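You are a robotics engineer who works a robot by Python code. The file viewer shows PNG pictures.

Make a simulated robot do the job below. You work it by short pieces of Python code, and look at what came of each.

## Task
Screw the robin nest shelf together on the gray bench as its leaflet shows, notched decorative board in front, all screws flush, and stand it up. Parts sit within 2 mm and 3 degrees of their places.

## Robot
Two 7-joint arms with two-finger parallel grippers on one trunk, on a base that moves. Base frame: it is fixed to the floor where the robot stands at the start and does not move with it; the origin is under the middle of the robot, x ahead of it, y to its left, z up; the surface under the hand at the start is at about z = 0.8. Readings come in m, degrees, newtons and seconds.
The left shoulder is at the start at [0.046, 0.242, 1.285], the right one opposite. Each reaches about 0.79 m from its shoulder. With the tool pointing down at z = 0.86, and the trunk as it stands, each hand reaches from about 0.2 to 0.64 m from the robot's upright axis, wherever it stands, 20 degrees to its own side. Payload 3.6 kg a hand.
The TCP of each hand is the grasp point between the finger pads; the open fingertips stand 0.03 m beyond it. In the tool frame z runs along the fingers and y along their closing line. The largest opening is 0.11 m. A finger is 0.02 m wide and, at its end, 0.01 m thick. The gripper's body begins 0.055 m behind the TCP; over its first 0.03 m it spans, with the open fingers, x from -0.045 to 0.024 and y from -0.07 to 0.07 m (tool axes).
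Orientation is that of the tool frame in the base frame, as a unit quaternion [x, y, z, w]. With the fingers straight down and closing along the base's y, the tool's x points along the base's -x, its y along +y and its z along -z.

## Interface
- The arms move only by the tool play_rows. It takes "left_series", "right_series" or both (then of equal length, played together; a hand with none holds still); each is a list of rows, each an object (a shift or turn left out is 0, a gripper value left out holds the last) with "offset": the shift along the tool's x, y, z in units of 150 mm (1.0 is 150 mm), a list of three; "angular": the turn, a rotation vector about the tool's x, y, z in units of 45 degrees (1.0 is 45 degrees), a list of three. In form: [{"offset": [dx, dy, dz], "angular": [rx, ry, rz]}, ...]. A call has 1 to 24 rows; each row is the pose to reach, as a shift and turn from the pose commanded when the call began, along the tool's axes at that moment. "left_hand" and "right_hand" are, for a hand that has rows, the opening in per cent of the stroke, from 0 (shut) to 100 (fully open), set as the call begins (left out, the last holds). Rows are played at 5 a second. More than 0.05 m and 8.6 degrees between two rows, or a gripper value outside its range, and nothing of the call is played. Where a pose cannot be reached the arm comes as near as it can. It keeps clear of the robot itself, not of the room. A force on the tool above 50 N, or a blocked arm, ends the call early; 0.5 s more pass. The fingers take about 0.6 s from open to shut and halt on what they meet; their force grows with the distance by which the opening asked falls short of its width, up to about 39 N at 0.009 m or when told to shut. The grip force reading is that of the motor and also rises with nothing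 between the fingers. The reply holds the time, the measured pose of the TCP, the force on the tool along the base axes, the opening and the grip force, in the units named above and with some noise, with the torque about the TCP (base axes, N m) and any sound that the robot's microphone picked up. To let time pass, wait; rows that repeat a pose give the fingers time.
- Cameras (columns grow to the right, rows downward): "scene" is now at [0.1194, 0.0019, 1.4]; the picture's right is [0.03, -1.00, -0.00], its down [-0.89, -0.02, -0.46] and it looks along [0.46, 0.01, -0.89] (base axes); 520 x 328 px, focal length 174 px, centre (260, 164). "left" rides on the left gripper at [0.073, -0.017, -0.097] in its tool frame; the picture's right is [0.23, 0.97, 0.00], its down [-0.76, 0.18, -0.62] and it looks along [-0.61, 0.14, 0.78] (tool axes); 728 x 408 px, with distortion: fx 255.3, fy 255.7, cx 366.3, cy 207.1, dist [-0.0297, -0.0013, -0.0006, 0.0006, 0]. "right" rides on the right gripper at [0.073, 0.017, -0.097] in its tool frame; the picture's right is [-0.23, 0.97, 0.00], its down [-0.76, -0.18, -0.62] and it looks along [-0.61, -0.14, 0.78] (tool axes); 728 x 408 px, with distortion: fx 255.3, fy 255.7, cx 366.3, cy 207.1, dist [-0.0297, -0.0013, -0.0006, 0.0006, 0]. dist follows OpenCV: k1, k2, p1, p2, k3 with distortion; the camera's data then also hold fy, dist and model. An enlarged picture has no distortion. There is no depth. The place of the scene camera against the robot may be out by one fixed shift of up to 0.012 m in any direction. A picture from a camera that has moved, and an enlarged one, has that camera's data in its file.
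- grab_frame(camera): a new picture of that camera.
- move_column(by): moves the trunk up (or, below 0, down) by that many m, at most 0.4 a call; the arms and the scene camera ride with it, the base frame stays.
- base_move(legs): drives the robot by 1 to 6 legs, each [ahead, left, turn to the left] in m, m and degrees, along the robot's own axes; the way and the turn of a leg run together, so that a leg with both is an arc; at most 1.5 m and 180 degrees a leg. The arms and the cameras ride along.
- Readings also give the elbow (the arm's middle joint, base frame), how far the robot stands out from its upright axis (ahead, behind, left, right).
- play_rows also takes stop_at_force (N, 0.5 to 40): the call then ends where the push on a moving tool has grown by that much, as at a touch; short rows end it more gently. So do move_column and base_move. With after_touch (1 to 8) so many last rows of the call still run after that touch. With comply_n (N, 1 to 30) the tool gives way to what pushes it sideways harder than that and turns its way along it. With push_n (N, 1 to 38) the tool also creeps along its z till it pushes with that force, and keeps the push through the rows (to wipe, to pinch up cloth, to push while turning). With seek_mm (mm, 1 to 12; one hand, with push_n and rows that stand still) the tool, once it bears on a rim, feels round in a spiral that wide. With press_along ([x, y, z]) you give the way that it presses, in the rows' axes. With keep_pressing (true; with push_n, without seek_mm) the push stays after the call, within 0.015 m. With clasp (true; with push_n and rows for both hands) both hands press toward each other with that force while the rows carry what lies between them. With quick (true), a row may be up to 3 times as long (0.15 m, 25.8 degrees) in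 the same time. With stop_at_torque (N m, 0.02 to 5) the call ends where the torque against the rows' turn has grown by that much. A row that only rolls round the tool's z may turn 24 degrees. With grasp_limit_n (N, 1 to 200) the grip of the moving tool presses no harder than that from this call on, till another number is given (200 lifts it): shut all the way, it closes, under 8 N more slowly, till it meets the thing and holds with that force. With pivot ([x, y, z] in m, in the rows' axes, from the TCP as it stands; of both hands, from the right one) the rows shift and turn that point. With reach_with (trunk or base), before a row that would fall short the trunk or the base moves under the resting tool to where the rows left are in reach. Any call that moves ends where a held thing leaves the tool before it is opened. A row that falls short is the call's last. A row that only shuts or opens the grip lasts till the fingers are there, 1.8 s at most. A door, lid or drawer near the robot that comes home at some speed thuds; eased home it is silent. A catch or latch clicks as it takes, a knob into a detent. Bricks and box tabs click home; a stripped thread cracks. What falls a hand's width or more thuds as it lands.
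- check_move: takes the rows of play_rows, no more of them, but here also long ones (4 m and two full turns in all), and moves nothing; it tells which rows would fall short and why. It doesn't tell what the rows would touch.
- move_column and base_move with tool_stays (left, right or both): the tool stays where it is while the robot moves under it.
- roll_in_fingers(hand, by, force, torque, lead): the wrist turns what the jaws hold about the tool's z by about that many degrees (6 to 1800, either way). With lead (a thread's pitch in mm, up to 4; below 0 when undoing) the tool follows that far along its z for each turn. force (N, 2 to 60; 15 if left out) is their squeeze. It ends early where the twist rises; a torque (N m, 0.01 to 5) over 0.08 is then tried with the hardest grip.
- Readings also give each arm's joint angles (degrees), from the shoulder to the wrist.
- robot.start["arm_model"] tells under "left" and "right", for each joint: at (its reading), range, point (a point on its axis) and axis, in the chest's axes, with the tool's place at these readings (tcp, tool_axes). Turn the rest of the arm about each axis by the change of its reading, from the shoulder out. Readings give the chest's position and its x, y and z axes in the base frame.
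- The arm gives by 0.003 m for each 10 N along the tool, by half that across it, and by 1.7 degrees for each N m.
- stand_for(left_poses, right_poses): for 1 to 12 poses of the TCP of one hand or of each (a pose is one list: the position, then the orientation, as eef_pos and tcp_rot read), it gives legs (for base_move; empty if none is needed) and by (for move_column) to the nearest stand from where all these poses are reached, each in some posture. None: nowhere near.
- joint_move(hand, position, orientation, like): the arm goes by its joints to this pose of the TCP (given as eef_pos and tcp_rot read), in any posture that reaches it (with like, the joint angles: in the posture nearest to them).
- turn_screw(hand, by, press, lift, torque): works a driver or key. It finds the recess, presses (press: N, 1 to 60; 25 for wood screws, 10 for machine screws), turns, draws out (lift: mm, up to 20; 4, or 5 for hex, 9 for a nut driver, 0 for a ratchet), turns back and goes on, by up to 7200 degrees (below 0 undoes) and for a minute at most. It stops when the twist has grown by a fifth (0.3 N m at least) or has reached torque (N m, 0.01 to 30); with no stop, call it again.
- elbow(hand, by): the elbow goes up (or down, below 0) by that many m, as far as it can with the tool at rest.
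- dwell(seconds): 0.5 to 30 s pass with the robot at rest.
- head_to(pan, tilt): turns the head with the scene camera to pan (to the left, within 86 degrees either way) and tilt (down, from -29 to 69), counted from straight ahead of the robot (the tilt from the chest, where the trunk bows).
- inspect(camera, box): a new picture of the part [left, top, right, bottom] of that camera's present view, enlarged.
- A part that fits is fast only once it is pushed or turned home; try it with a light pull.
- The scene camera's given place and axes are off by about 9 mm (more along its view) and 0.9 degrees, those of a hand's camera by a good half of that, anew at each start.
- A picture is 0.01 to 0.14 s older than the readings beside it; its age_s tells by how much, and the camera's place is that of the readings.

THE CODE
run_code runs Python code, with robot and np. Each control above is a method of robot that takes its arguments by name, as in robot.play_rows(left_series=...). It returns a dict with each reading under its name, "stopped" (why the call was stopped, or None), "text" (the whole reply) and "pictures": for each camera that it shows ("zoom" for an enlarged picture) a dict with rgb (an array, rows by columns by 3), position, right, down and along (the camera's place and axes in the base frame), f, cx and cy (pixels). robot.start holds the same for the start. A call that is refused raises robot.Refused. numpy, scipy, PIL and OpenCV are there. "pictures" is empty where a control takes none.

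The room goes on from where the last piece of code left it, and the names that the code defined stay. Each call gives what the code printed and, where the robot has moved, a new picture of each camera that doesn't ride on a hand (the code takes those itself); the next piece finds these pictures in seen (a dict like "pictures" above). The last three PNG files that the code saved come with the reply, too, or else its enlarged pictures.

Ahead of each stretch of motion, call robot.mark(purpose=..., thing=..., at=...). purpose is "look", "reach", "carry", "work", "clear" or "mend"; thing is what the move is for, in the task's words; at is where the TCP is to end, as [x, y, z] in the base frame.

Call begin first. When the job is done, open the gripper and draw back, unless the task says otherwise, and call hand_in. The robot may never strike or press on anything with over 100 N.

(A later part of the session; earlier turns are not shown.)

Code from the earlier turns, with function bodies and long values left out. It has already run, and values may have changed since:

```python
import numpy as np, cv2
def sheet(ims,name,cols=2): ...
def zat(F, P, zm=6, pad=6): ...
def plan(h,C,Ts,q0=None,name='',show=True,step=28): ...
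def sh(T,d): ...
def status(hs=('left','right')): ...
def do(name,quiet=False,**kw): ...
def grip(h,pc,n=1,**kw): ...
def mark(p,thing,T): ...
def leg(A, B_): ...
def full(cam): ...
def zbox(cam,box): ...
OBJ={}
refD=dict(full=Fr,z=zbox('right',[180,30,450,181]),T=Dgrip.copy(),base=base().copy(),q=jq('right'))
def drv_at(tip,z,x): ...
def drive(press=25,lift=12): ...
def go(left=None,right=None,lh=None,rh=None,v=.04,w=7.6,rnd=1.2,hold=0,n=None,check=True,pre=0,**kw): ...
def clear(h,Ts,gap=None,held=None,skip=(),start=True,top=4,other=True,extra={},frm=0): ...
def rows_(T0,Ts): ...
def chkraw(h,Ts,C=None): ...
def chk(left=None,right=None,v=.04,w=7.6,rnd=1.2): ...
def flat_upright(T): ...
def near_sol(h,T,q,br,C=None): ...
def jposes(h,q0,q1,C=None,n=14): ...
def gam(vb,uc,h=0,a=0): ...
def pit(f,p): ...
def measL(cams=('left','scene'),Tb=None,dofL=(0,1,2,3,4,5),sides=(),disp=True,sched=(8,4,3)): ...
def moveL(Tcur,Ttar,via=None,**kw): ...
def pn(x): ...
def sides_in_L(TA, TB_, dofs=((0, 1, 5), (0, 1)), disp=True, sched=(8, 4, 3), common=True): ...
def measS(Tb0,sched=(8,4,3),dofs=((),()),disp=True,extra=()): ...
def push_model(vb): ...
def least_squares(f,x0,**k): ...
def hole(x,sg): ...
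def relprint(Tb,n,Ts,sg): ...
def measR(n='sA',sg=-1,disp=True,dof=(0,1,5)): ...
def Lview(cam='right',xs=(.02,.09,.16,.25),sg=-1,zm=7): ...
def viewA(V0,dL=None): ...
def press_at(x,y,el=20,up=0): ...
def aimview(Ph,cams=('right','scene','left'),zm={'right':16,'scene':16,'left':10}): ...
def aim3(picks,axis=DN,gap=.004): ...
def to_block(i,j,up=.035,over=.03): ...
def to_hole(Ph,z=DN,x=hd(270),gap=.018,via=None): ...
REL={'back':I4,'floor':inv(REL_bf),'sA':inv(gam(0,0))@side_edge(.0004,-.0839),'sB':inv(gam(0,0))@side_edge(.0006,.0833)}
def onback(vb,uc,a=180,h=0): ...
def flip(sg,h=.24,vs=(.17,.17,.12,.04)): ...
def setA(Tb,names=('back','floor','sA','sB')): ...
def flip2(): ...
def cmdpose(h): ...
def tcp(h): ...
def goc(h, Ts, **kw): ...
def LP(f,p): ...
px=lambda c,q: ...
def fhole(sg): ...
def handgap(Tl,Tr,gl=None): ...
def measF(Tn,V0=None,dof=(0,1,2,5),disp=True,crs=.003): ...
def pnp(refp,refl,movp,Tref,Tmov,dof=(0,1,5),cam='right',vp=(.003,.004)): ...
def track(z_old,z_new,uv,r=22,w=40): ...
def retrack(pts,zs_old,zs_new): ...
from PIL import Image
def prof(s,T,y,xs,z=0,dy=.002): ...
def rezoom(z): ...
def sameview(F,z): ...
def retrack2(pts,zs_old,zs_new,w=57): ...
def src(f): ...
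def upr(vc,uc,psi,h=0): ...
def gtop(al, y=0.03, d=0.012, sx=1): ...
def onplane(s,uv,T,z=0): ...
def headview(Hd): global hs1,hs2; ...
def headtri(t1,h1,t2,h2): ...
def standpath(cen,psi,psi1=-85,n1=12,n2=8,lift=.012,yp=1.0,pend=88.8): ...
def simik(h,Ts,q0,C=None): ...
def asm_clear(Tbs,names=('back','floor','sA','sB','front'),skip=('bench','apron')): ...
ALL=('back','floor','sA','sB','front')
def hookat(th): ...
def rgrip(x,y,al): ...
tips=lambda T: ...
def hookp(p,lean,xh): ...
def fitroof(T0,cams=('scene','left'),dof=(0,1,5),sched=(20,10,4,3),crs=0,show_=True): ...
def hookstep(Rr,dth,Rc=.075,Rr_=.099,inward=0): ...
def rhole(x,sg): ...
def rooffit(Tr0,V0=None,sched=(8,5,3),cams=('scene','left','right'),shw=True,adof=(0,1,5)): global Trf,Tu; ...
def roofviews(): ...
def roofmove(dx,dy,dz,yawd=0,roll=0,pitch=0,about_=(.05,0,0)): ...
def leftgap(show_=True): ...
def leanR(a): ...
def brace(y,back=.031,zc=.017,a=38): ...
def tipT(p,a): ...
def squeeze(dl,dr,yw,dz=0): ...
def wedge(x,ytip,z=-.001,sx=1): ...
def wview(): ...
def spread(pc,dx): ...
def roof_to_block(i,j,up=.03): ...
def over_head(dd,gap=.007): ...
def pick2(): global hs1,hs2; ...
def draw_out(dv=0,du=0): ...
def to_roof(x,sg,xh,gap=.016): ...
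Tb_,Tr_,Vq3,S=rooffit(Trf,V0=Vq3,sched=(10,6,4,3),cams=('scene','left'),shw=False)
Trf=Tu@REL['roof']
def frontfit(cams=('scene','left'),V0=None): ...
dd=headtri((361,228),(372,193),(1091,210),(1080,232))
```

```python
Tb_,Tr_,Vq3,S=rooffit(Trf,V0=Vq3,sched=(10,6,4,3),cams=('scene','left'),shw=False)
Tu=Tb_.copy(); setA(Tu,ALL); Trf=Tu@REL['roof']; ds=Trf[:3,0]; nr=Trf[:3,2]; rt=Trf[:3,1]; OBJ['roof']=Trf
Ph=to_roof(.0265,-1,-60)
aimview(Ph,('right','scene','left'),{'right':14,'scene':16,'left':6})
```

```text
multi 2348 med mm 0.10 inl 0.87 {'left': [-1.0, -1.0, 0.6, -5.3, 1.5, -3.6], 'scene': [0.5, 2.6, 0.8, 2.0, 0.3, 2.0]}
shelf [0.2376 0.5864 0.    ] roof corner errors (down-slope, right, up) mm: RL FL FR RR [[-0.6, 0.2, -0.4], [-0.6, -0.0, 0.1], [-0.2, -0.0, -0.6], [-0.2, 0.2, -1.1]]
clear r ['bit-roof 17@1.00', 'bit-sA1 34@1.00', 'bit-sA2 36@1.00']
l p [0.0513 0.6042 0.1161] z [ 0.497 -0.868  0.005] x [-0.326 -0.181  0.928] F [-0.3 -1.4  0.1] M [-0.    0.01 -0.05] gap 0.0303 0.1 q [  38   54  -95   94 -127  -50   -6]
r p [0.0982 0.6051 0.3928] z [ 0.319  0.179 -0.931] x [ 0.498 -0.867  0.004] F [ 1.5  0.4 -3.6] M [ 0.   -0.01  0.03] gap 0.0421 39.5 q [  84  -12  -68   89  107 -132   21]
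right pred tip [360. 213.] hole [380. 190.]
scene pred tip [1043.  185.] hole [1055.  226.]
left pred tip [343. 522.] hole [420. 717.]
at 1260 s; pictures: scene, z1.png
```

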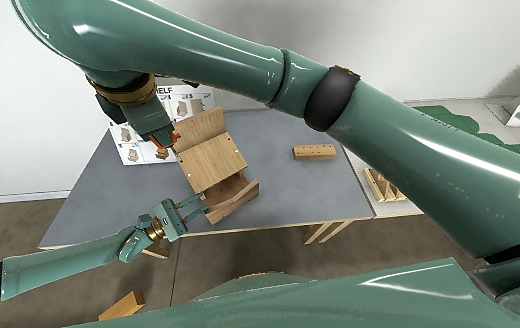

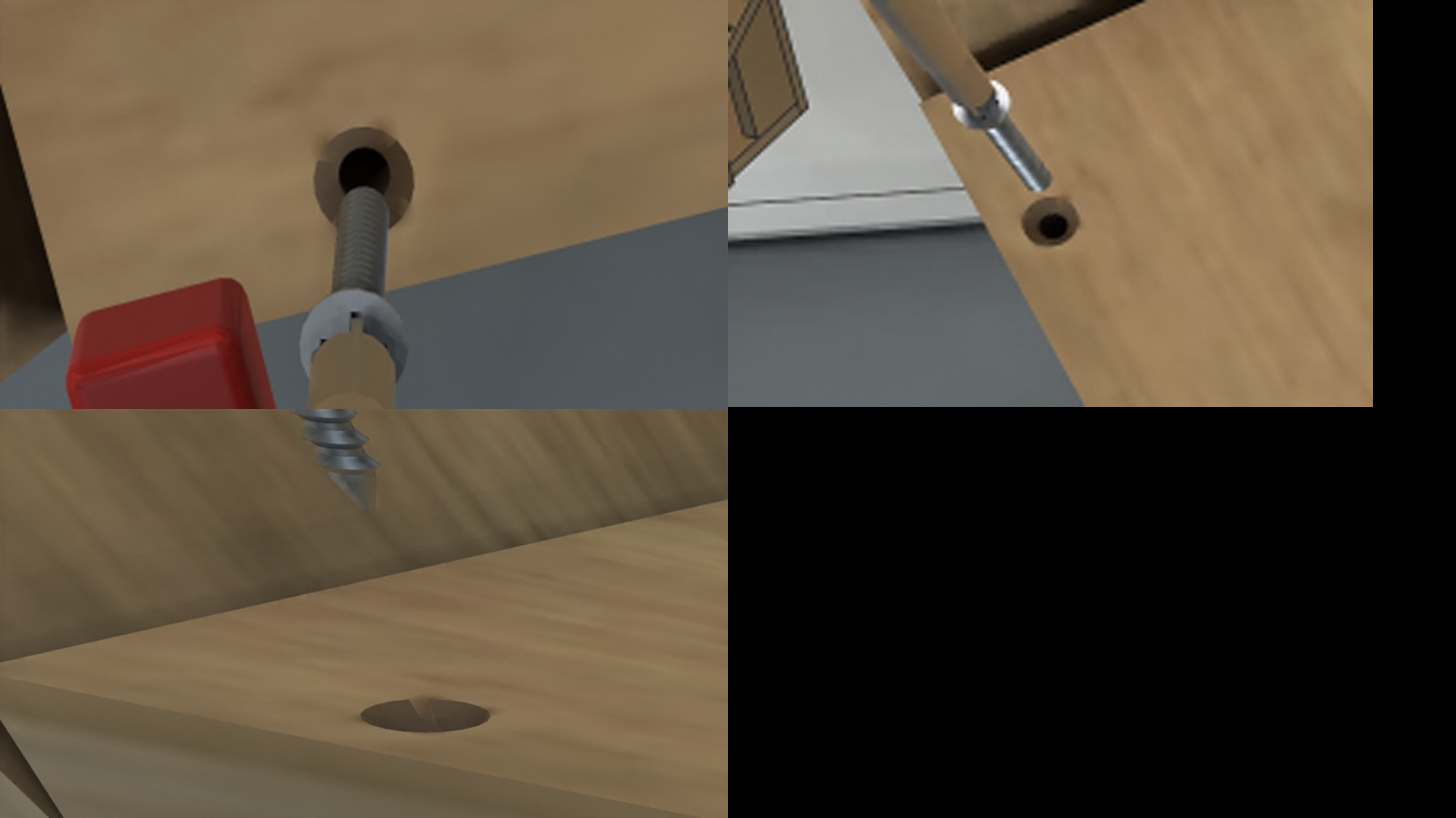

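```python
d=aim3({'right':((364,201),(364,180)),'scene':((1043,186),(1050,220)),'left':((369,512),(425,715))},axis=-nr); print(Trf[:3,:3].T@d*1e3)
mark('carry','screw',sh(tcp('right'),d))
go(right=[sh(tcp('right'),d)],v=.008,n=5,check=False); status()
aimview(Ph,('right','scene','left'),{'right':16,'scene':16,'left':8})
```

```text
tip-hole mm [-5.1 -5.1 15.2] [0.42, 0.85, 0.73] [0.39, 0.85, 0.65] hole [0.1706 0.6439 0.1842] tip in tool [0.0035 0.0009 0.2076]
[ -0.806   -1.9613 -12.6775]
l p [0.0507 0.6042 0.1163] z [ 0.498 -0.867  0.005] x [-0.327 -0.183  0.927] F [ 0.1 -0.6  0.3] M [ 0.03 -0.06 -0.12] gap 0.0303 0.1 q [  38   54  -95   94 -127  -50   -6]
r p [0.1004 0.6097 0.3818] z [ 0.32   0.177 -0.931] x [ 0.495 -0.869  0.005] F [ 0.4  0.3 -3.8] M [ 0.   -0.01  0.01] gap 0.0421 39.0 q [  83  -12  -68   88  104 -131   19]
right pred tip [360. 213.] hole [369. 192.]
scene pred tip [1045.  197.] hole [1055.  207.]
left pred tip [353. 590.] hole [400. 649.]
at 1261 s; pictures: scene, z1.png
```

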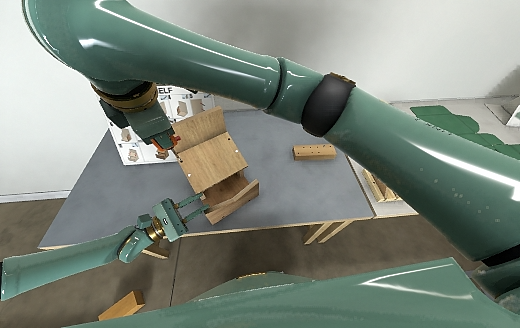

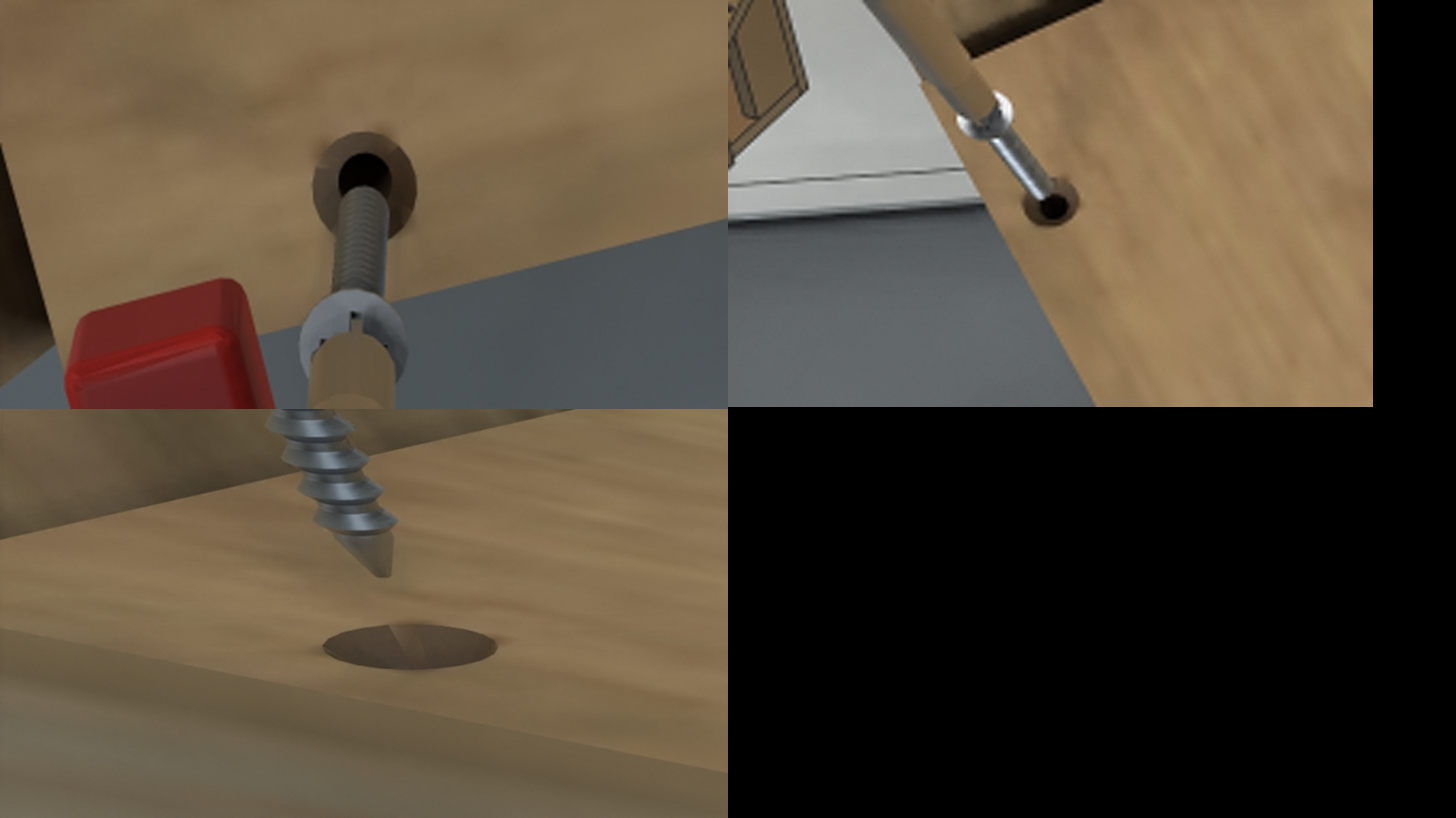

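```python
d=aim3({'right':((364,201),(365,186)),'scene':((1047,196),(1051,201)),'left':((383,577),(409,647))},axis=-nr); print(Trf[:3,:3].T@d*1e3)
assert np.linalg.norm((Trf[:3,:3].T@d)[:2])<.0012
r=drive(); Image.open('z1.png').save('z3.png')
Tb_,Tr_,Vq3,S=rooffit(Trf,V0=Vq3,sched=(10,6,4,3),cams=('scene','left'),shw=False)
Fl=full('left'); sheet([zat(Fl,[Ph],zm=10).rgb,zat(Fl,[rhole(.0773,-1)],zm=10).rgb],'z1.png')
```

```text
tip-hole mm [-1.7 -0.9  4.1] [0.17, 0.59, 0.58] [0.29, 0.85, 0.56] hole [0.1699 0.6438 0.1843] tip in tool [0.0037 0.0007 0.2076]
[-0.3126  0.0449 -0.5615]
[turn_screw] t=1293.1 STOP: the driver has come to a stand: the screw is home, or wants a harder push turned: 0.0 | stopped: the driver has come to a stand: the screw is home, or wants a harder push
l p [0.0509 0.6051 0.119 ] z [ 0.498 -0.867  0.002] x [-0.324 -0.183  0.928] F [1.2 1.8 0.4] M [ 0.07 -0.03 -0.01] gap 0.0303 0.0 q [  38   54  -95   94 -127  -50   -6]
r p [0.1144 0.6142 0.343 ] z [ 0.318  0.189 -0.929] x [ 0.522 -0.853  0.006] F [-0.1 -0.  -4. ] M [0.02 0.05 0.01] gap 0.0421 38.6 q [  77  -12  -70   85   95 -125   10]
moved (tool) [ 2.8  0.8 41.4] t 32
multi 1536 med mm 0.10 inl 0.88 {'left': [-0.1, 0.7, 2.6, -3.5, -0.9, -2.6], 'scene': [-0.3, 2.4, 0.2, 1.8, 1.6, 1.9]}
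shelf [0.2378 0.5866 0.    ] roof corner errors (down-slope, right, up) mm: RL FL FR RR [[-0.6, 0.0, -0.1], [-0.6, -0.3, 0.2], [-0.1, -0.3, -0.2], [-0.1, 0.0, -0.6]]
at 1293 s; pictures: scene, z3.png, z1.png
```

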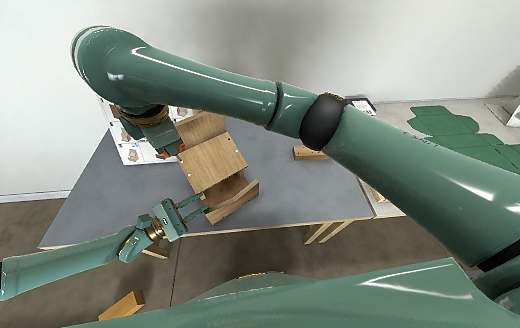

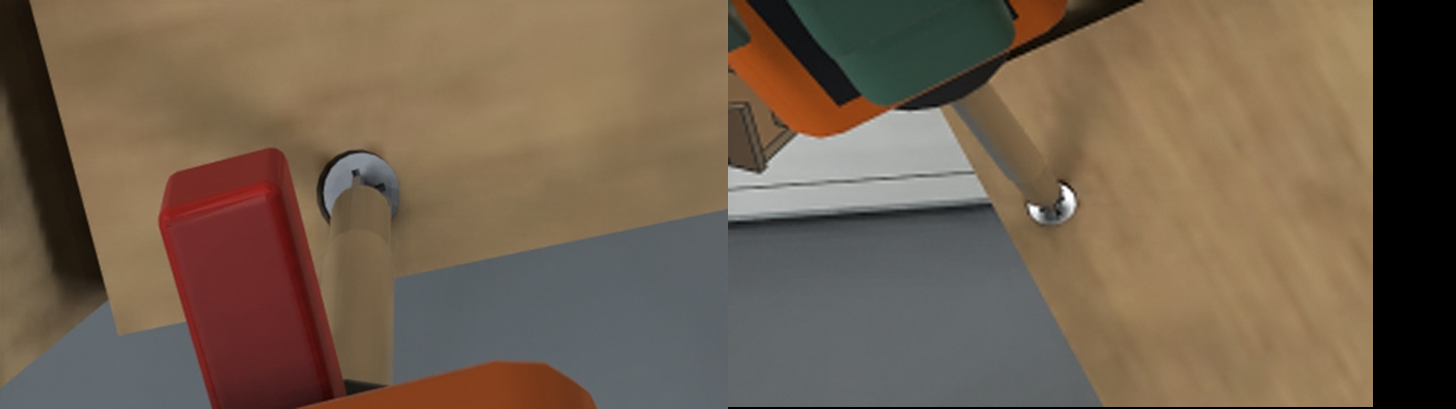

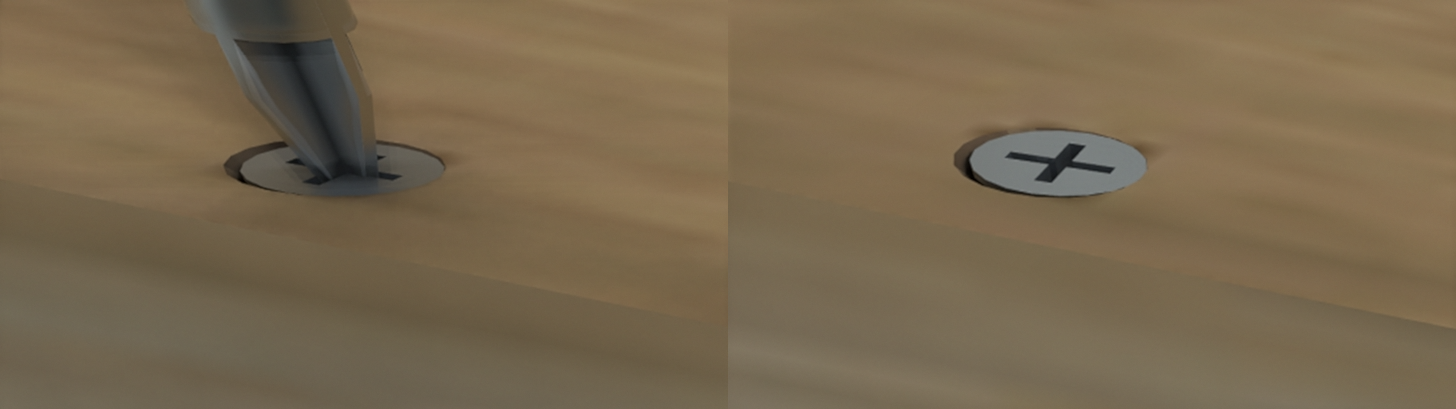

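```python
Tu=Tb_.copy(); setA(Tu,ALL); Trf=Tu@REL['roof']; ds=Trf[:3,0]; nr=Trf[:3,2]; rt=Trf[:3,1]; OBJ['roof']=Trf
Hd=roof_to_block(1,1); headview(Hd)
```

```text
clear r ['bit-roof 32@0.11', 'bit-block 32@0.98', 'bit-back 46@0.11']
l p [0.0508 0.6048 0.119 ] z [ 0.497 -0.868  0.002] x [-0.323 -0.183  0.928] F [0.6 1.1 1.8] M [ 0.05 -0.07 -0.02] gap 0.0303 0.1 q [  39   54  -95   94 -127  -50   -6]
r p [0.3122 0.0995 0.2383] z [ 0.001 -0.005 -1.   ] x [ 0.004 -1.     0.005] F [ 0.4 -0.  -2.6] M [0.02 0.02 0.  ] gap 0.0421 39.3 q [  70   32  -48   51   97 -122  -37]
pred [360. 235.] [364. 183.] [1113.  186.] [1064.  266.]
at 1297 s; pictures: scene, z1.png
```

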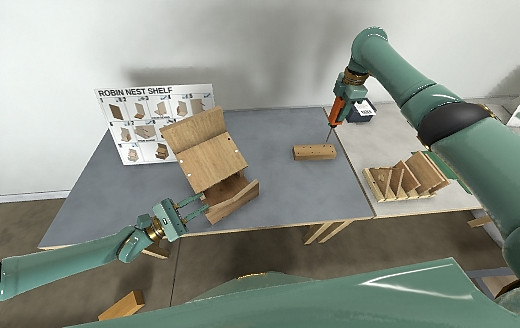

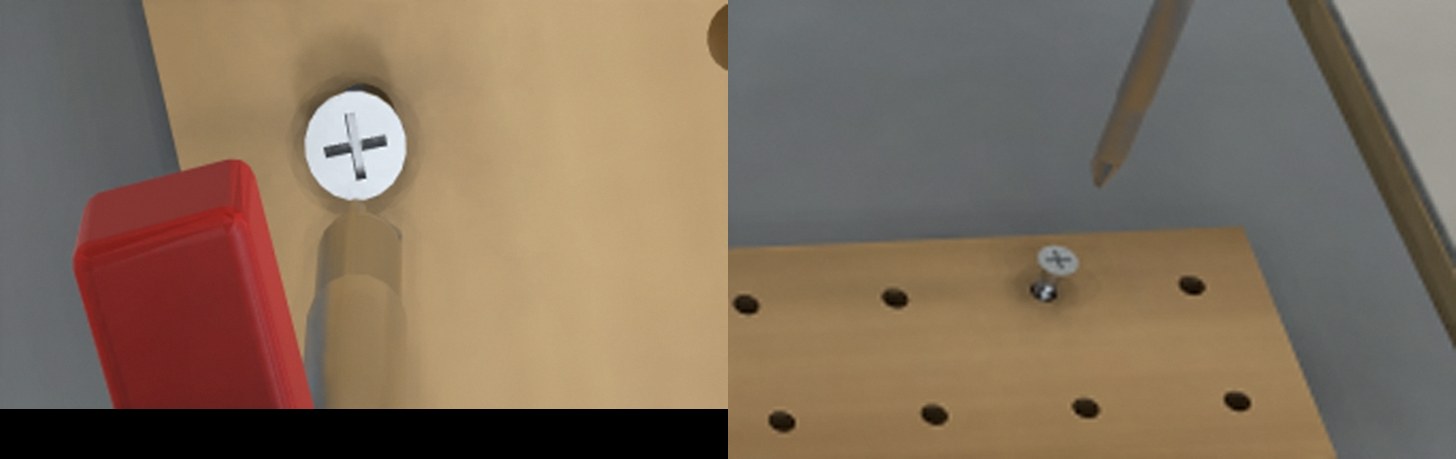

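```python
dd=headtri((361,228),(355,146),(1098,186),(1057,259)); over_head(dd)
```

```text
tip-head [-1.3 -0.  22.9] [1.28, 1.28] [1.85, 1.85] tip in tool [ 0.0006 -0.0011  0.174 ]
r p [0.3148 0.0999 0.2223] z [-0.001  0.005 -1.   ] x [-0.006 -1.    -0.005] F [-0.6  0.8 -4. ] M [0.02 0.02 0.01] gap 0.0421 39.0 q [  69   31  -47   48   95 -118  -40]
pred [353. 221.] [376. 188.] [1095.  212.] [1086.  243.]
at 1299 s; pictures: scene, z1.png
```

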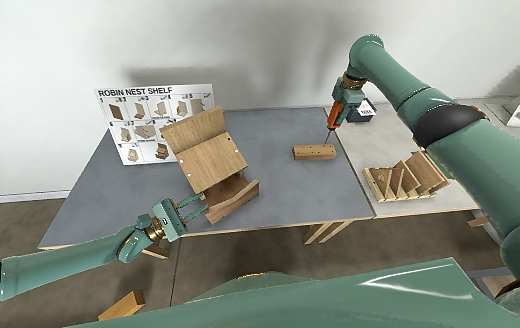

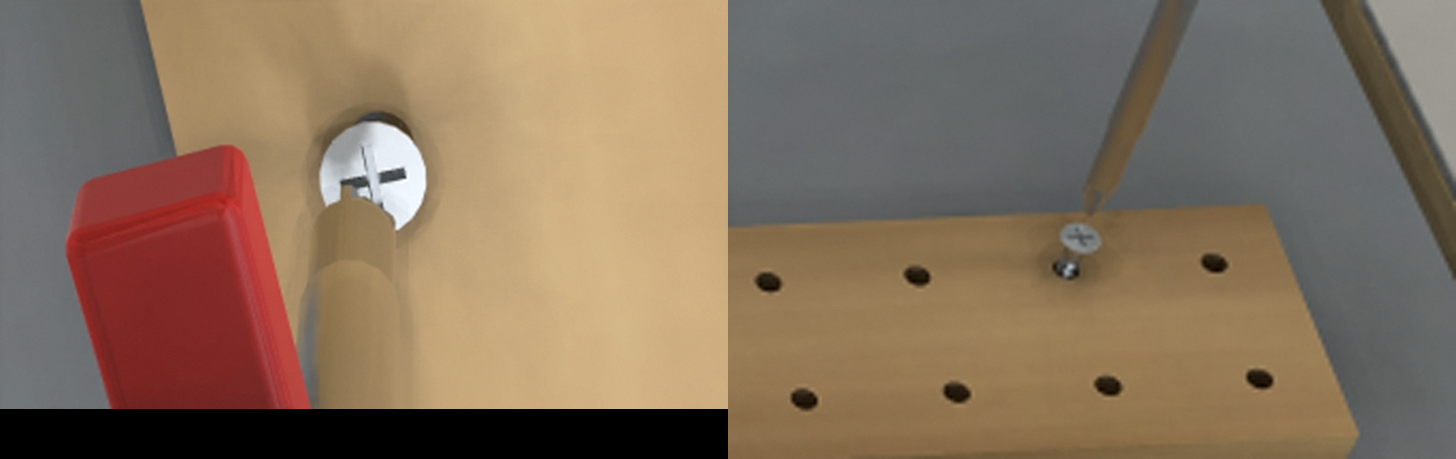

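```python
dd=headtri((354,214),(373,177),(1090,216),(1080,237)); assert np.linalg.norm(dd[:2])<.0018; pick2()
```

```text
tip-head [1.  0.1 5.8] [0.32, 0.32] [1.09, 1.09] tip in tool [ 0.0014 -0.0004  0.1737]
[turn_screw] t=1338.9   turned: 0.0
l p [0.0512 0.6043 0.117 ] z [ 0.497 -0.868  0.002] x [-0.323 -0.183  0.928] F [-1.8  1.3  0.8] M [ 0.03 -0.06 -0.05] gap 0.0303 0.1 q [  39   54  -95   94 -127  -50   -6]
r p [0.314  0.0971 0.2535] z [ 0.009  0.005 -1.   ] x [-0.915 -0.402 -0.01 ] F [ 0.6  0.7 -3.2] M [-0.01  0.02 -0.02] gap 0.0421 39.6 q [  71   32  -46   52   99 -124   31]
moved [-0.8 -2.7 31.2] t 40.40000000000009
at 1339 s; pictures: scene, z1.png
```

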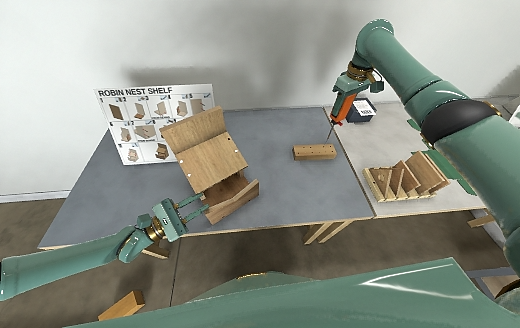

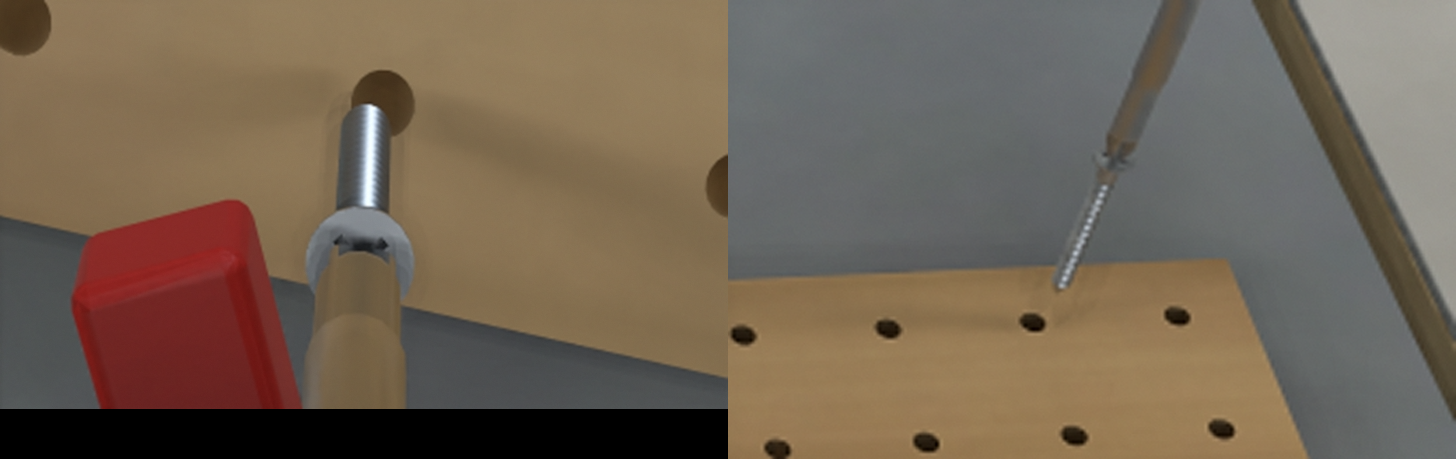

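```python
STIP=np.array([.0034,.0006,.2076])
Ph=to_roof(.0275,1,-75)
aimview(Ph,('right','scene','left'),{'right':14,'scene':16,'left':12})
```

```text
clear r ['bit-roof 16@1.00', 'bit-sB1 33@1.00', 'bit-sB2 35@1.00']
l p [0.0513 0.6042 0.1171] z [ 0.497 -0.868  0.002] x [-0.324 -0.184  0.928] F [ 0.1 -1.2  0.7] M [ 0.07 -0.05 -0.04] gap 0.0302 0.0 q [  39   54  -95   94 -127  -50   -6]
r p [0.1787 0.4635 0.3924] z [ 0.325  0.181 -0.928] x [ 0.289 -0.954 -0.085] F [ 0.7  0.1 -3.1] M [0.01 0.05 0.  ] gap 0.0421 38.9 q [  78   10  -57  100  110 -137   22]
right pred tip [352. 249.] hole [367. 170.]
scene pred tip [1046.  179.] hole [1056.  223.]
left pred tip [341. 506.] hole [392. 726.]
at 1343 s; pictures: scene, z1.png
```

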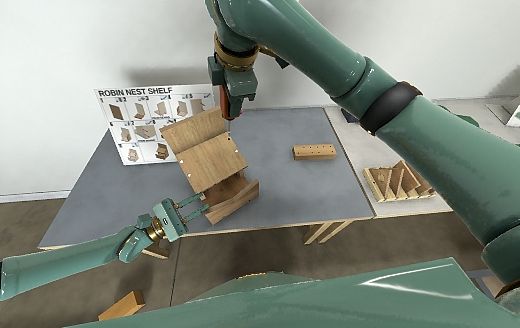

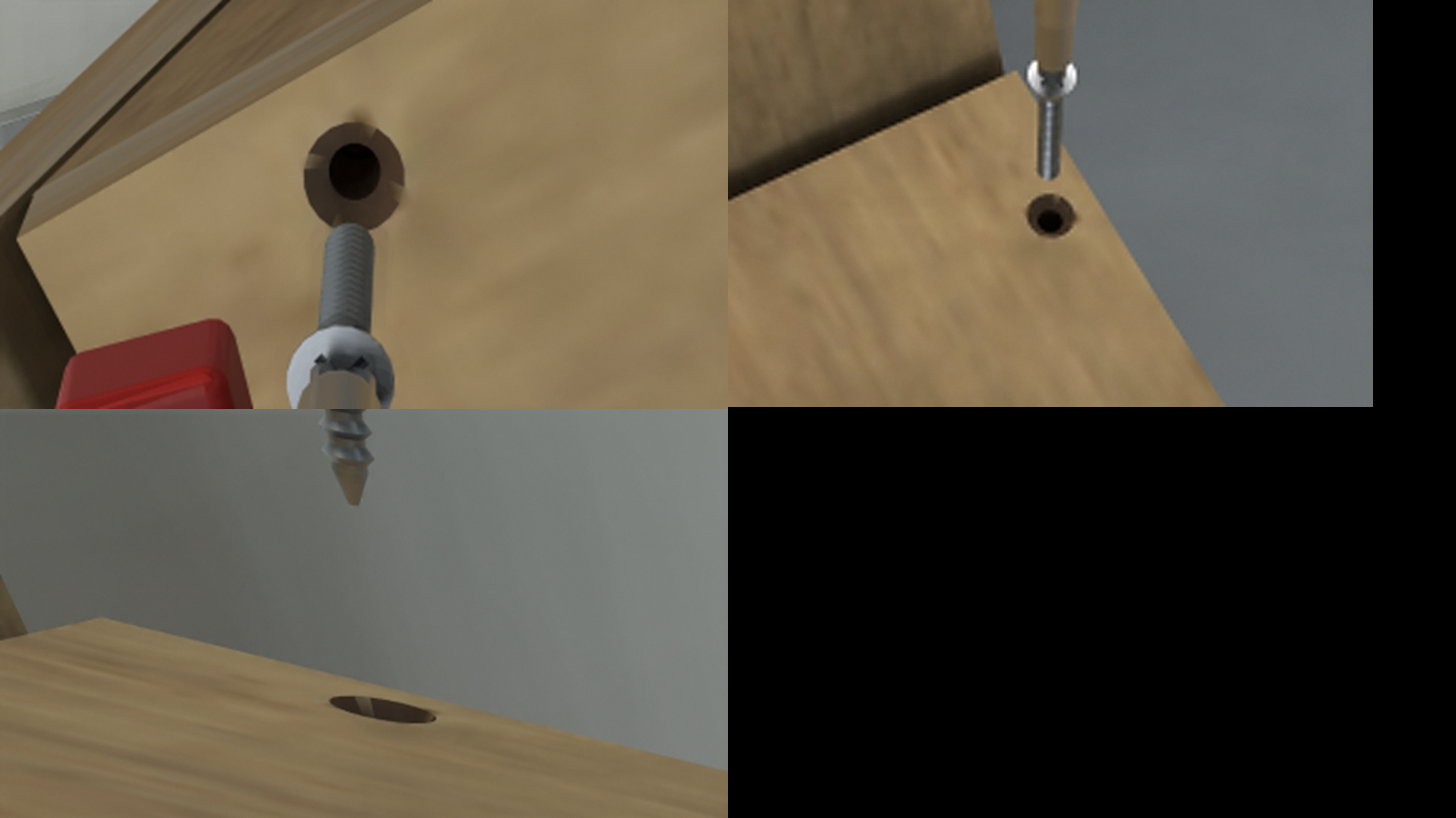

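```python
d=aim3({'right':((350,238),(354,176)),'scene':((1048,178),(1051,215)),'left':((354,505),(383,709))},axis=-nr); print(Trf[:3,:3].T@d*1e3)
mark('carry','screw',sh(tcp('right'),d))
go(right=[sh(tcp('right'),d)],v=.008,n=5,check=False); status()
aimview(Ph,('right','scene','left'),{'right':16,'scene':16,'left':14})
```

```text
tip-hole mm [-5.  -1.5 14.3] [0.19, 0.37, 0.4] [0.19, 0.43, 0.32] hole [0.2516 0.4983 0.185 ] tip in tool [0.0041 0.0008 0.2074]
[  0.5451   1.2003 -11.1459]
l p [0.0512 0.6043 0.1171] z [ 0.497 -0.868  0.002] x [-0.324 -0.183  0.928] F [-1.3 -0.1  1. ] M [ 0.05 -0.04 -0.1 ] gap 0.0303 0.0 q [  39   54  -95   94 -127  -50   -6]
r p [0.1807 0.4619 0.3827] z [ 0.325  0.18  -0.928] x [ 0.29  -0.953 -0.084] F [-0.1  0.4 -3.3] M [ 0.    0.03 -0.02] gap 0.0421 38.7 q [  76   10  -57  100  108 -136   20]
right pred tip [366. 206.] hole [361. 199.]
scene pred tip [1054.  200.] hole [1046.  214.]
left pred tip [369. 567.] hole [362. 667.]
at 1344 s; pictures: scene, z1.png
```

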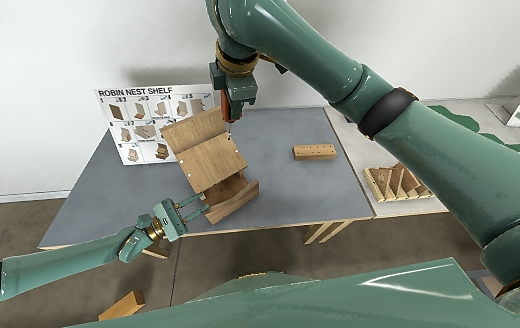

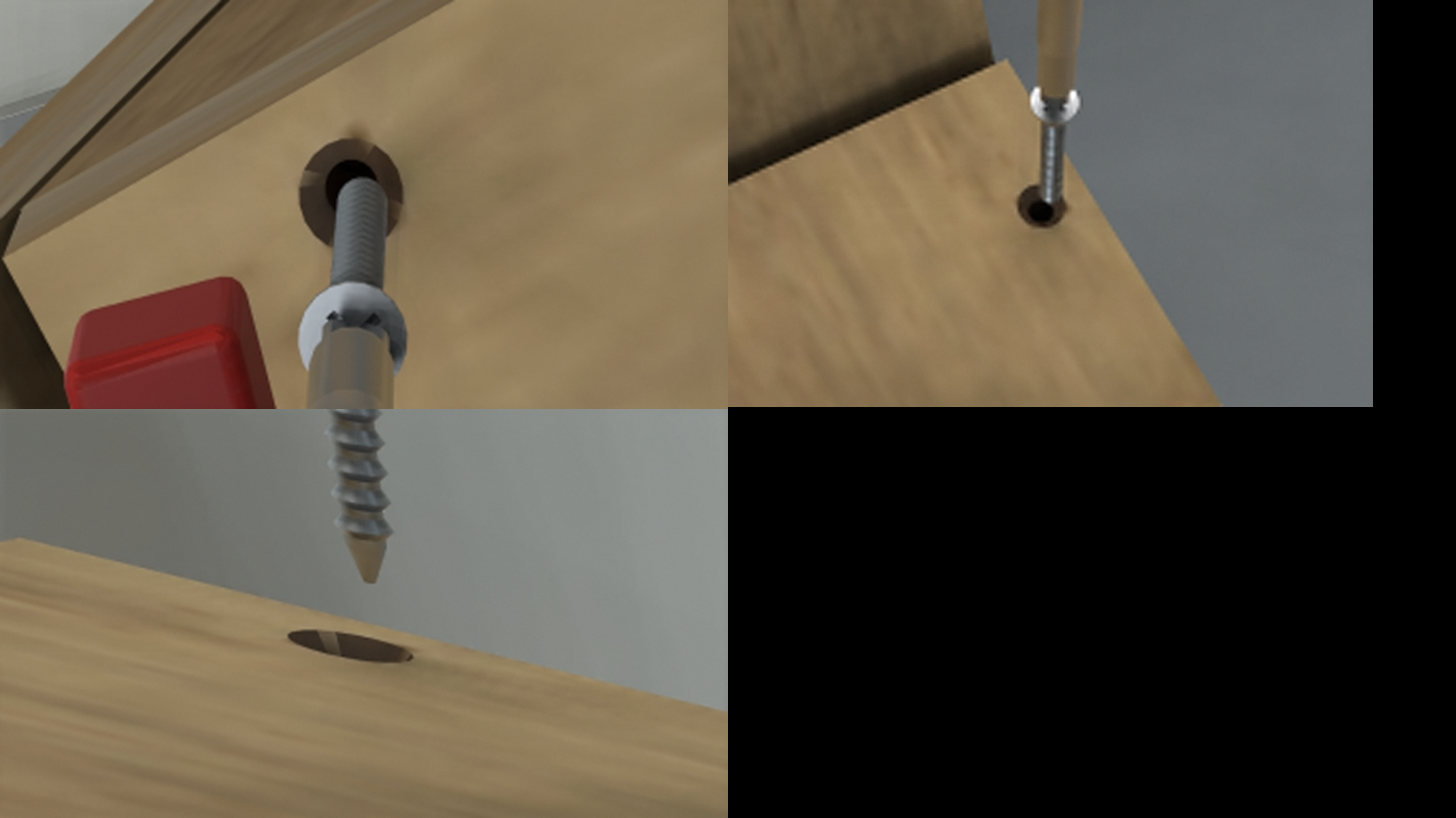

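```python
d=aim3({'right':((362,192),(351,193)),'scene':((1050,202),(1041,206)),'left':((370,583),(350,646))},axis=-nr); print(Trf[:3,:3].T@d*1e3)
d=d+nr*(-(d@nr))*.5
go(right=[sh(tcp('right'),d)],v=.004,n=3,check=False); status(['right'])
aimview(Ph,('right','scene','left'),{'right':16,'scene':16,'left':14})
```

```text
tip-hole mm [-2.4 -2.   3.5] [0.64, 0.7, 0.22] [0.79, 0.79, 0.19] hole [0.2516 0.4981 0.1848] tip in tool [0.0036 0.0004 0.2089]
[-1.5504 -0.5286 -0.3801]
r p [0.183  0.4633 0.3805] z [ 0.323  0.181 -0.929] x [ 0.289 -0.953 -0.085] F [ 0.1 -0.1 -4.4] M [-0.01  0.04  0.  ] gap 0.0421 39.0 q [  76   10  -57   99  107 -136   20]
right pred tip [359. 213.] hole [367. 202.]
scene pred tip [1047.  202.] hole [1046.  214.]
left pred tip [364. 588.] hole [374. 643.]
at 1345 s; pictures: scene, z1.png
```

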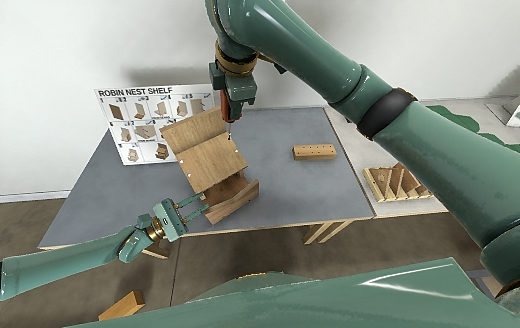

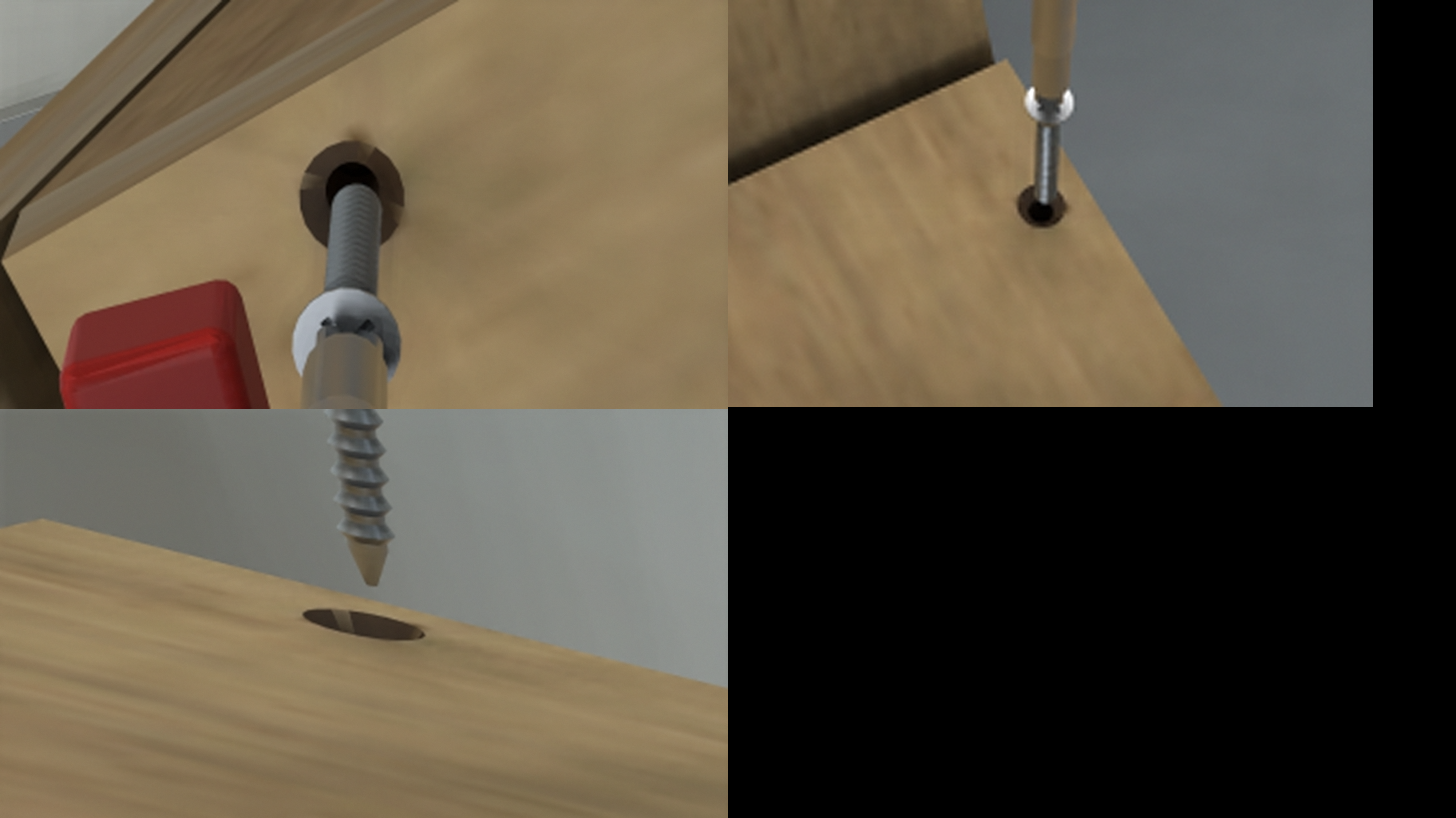

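```python
r=drive(); Image.open('z1.png').save('z3.png')
Tb_,Tr_,Vq3,S=rooffit(Trf,V0=Vq3,sched=(10,6,4,3),cams=('scene','left'),shw=False)
Fl=full('left'); sheet([zat(Fl,[Ph],zm=14).rgb,zat(Fl,[rhole(.0773,1)],zm=14).rgb],'z1.png')
```

```text
[turn_screw] t=1377.7 STOP: the driver has come to a stand: the screw is home, or wants a harder push turned: 0.0 | stopped: the driver has come to a stand: the screw is home, or wants a harder push
l p [0.0512 0.6044 0.1172] z [ 0.498 -0.867  0.003] x [-0.324 -0.183  0.928] F [-1.1 -0.8  0.2] M [ 0.03 -0.03 -0.02] gap 0.0303 0.1 q [  39   54  -95   94 -127  -50   -6]
r p [0.201  0.4675 0.3429] z [ 0.304  0.202 -0.931] x [ 0.323 -0.941 -0.099] F [-0.3 -0.1 -5.2] M [-0.07  0.06 -0.02] gap 0.0421 38.9 q [  70    9  -56   95   98 -129    8]
moved (tool) [ 4.5 -3.7 41.5] t 33
multi 2304 med mm 0.10 inl 0.85 {'left': [-0.5, -0.7, 1.2, -4.3, 1.0, -4.2], 'scene': [-0.4, 2.7, 0.6, 2.4, 1.4, 2.0]}
shelf [0.2378 0.5872 0.    ] roof corner errors (down-slope, right, up) mm: RL FL FR RR [[-0.6, 0.1, -0.3], [-0.6, -0.2, 0.3], [0.0, -0.2, -0.2], [0.0, 0.1, -0.9]]
at 1378 s; pictures: scene, z3.png, z1.png
```

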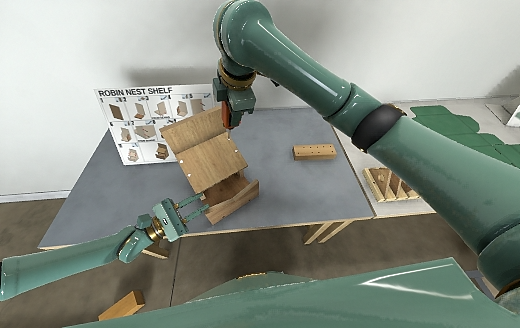

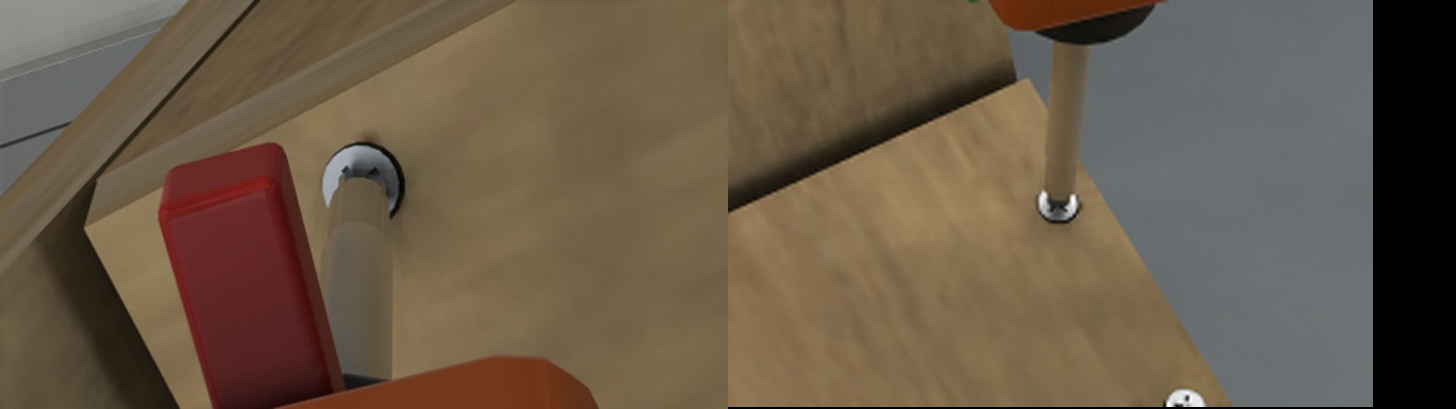

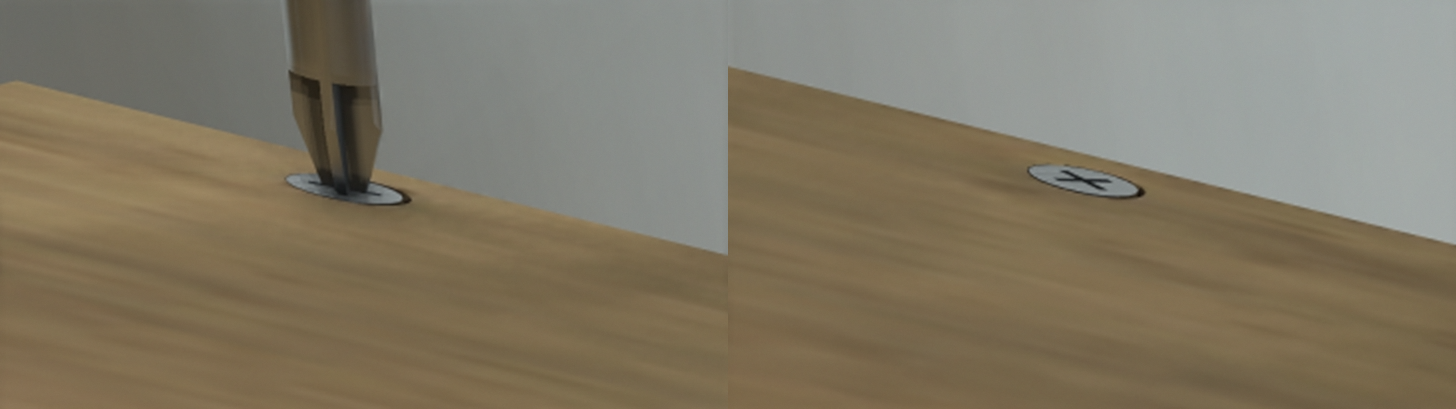

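```python
status()
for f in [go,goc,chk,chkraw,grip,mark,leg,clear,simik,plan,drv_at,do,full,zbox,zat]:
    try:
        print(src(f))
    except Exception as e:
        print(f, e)
print(refD.keys())
for k in refD:
    v=refD[k]
    print(k, type(v), v if not isinstance(v,dict) else list(v.keys()))
```

```text
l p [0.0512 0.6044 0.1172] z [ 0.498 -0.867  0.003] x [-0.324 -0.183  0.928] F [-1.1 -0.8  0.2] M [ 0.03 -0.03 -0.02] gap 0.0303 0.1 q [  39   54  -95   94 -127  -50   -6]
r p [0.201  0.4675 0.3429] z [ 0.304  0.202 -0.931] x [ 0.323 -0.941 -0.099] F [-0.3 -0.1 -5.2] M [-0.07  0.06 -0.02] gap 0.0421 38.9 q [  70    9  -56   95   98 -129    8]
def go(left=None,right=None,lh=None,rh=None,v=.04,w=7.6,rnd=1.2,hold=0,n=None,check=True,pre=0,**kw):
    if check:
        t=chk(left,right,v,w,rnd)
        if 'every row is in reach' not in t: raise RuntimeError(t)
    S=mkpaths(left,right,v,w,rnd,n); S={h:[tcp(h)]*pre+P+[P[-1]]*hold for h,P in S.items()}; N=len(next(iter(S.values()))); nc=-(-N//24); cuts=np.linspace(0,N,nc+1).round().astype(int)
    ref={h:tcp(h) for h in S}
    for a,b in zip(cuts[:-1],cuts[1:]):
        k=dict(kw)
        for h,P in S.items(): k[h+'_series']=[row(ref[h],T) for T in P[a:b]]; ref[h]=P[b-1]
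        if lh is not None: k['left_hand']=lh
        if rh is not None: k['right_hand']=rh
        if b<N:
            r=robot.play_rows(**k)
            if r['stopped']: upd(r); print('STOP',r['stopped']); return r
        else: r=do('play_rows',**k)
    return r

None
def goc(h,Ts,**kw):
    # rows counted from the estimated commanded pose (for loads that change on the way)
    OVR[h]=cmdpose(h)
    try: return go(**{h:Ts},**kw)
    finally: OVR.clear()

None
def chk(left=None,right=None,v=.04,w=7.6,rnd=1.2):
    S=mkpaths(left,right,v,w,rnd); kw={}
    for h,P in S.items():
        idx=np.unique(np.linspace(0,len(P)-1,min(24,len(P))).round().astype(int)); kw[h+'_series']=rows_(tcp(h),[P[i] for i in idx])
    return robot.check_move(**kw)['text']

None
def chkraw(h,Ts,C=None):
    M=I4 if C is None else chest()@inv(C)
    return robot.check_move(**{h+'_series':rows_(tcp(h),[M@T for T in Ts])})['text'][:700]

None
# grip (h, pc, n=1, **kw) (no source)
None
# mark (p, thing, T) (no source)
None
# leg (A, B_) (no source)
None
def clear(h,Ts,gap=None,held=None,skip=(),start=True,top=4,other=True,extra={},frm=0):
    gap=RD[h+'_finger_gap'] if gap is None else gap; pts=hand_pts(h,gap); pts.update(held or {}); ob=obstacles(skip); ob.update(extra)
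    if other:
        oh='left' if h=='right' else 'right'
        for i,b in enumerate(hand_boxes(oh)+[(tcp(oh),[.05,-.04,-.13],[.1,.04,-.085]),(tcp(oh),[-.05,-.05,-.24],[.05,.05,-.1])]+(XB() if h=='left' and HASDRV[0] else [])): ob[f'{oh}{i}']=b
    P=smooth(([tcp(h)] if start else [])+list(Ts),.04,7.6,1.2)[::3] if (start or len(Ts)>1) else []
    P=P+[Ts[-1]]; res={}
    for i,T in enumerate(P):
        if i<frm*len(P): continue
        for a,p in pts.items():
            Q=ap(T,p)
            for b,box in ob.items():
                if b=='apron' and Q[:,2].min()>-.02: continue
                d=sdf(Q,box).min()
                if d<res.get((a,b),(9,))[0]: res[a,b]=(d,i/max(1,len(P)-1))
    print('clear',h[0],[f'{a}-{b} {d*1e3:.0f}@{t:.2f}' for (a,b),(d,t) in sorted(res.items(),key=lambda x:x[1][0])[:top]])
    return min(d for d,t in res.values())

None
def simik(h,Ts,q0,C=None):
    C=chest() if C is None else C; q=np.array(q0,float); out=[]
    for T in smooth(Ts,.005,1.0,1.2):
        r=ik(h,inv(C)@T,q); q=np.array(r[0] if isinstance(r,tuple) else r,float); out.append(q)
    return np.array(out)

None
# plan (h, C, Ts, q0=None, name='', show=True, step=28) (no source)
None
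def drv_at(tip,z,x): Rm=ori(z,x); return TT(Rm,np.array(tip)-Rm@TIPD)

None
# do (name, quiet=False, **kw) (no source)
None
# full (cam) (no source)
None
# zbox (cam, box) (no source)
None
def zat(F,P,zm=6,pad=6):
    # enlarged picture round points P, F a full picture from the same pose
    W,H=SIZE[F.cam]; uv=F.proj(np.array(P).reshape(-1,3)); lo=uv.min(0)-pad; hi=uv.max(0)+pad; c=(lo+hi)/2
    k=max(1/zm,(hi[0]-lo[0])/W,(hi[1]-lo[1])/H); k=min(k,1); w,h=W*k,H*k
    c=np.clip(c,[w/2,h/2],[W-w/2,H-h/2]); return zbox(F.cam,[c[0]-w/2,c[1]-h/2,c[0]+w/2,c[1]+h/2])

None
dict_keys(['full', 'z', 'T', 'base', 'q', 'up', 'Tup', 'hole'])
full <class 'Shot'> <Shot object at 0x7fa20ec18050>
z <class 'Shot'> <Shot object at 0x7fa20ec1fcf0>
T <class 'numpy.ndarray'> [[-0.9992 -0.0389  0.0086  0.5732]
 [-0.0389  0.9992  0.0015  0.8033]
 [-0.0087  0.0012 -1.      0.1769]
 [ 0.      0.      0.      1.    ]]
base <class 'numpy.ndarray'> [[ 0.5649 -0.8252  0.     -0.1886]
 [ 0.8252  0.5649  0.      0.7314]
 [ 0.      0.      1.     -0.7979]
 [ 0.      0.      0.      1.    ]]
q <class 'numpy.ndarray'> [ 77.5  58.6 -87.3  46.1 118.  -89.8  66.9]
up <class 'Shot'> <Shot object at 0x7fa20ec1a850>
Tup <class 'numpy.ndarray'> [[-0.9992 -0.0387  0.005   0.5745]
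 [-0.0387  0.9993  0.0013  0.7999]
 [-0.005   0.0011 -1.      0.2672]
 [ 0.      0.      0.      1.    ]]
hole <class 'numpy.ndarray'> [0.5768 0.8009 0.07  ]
at 1378 s; pictures: none, as the robot has not moved
```

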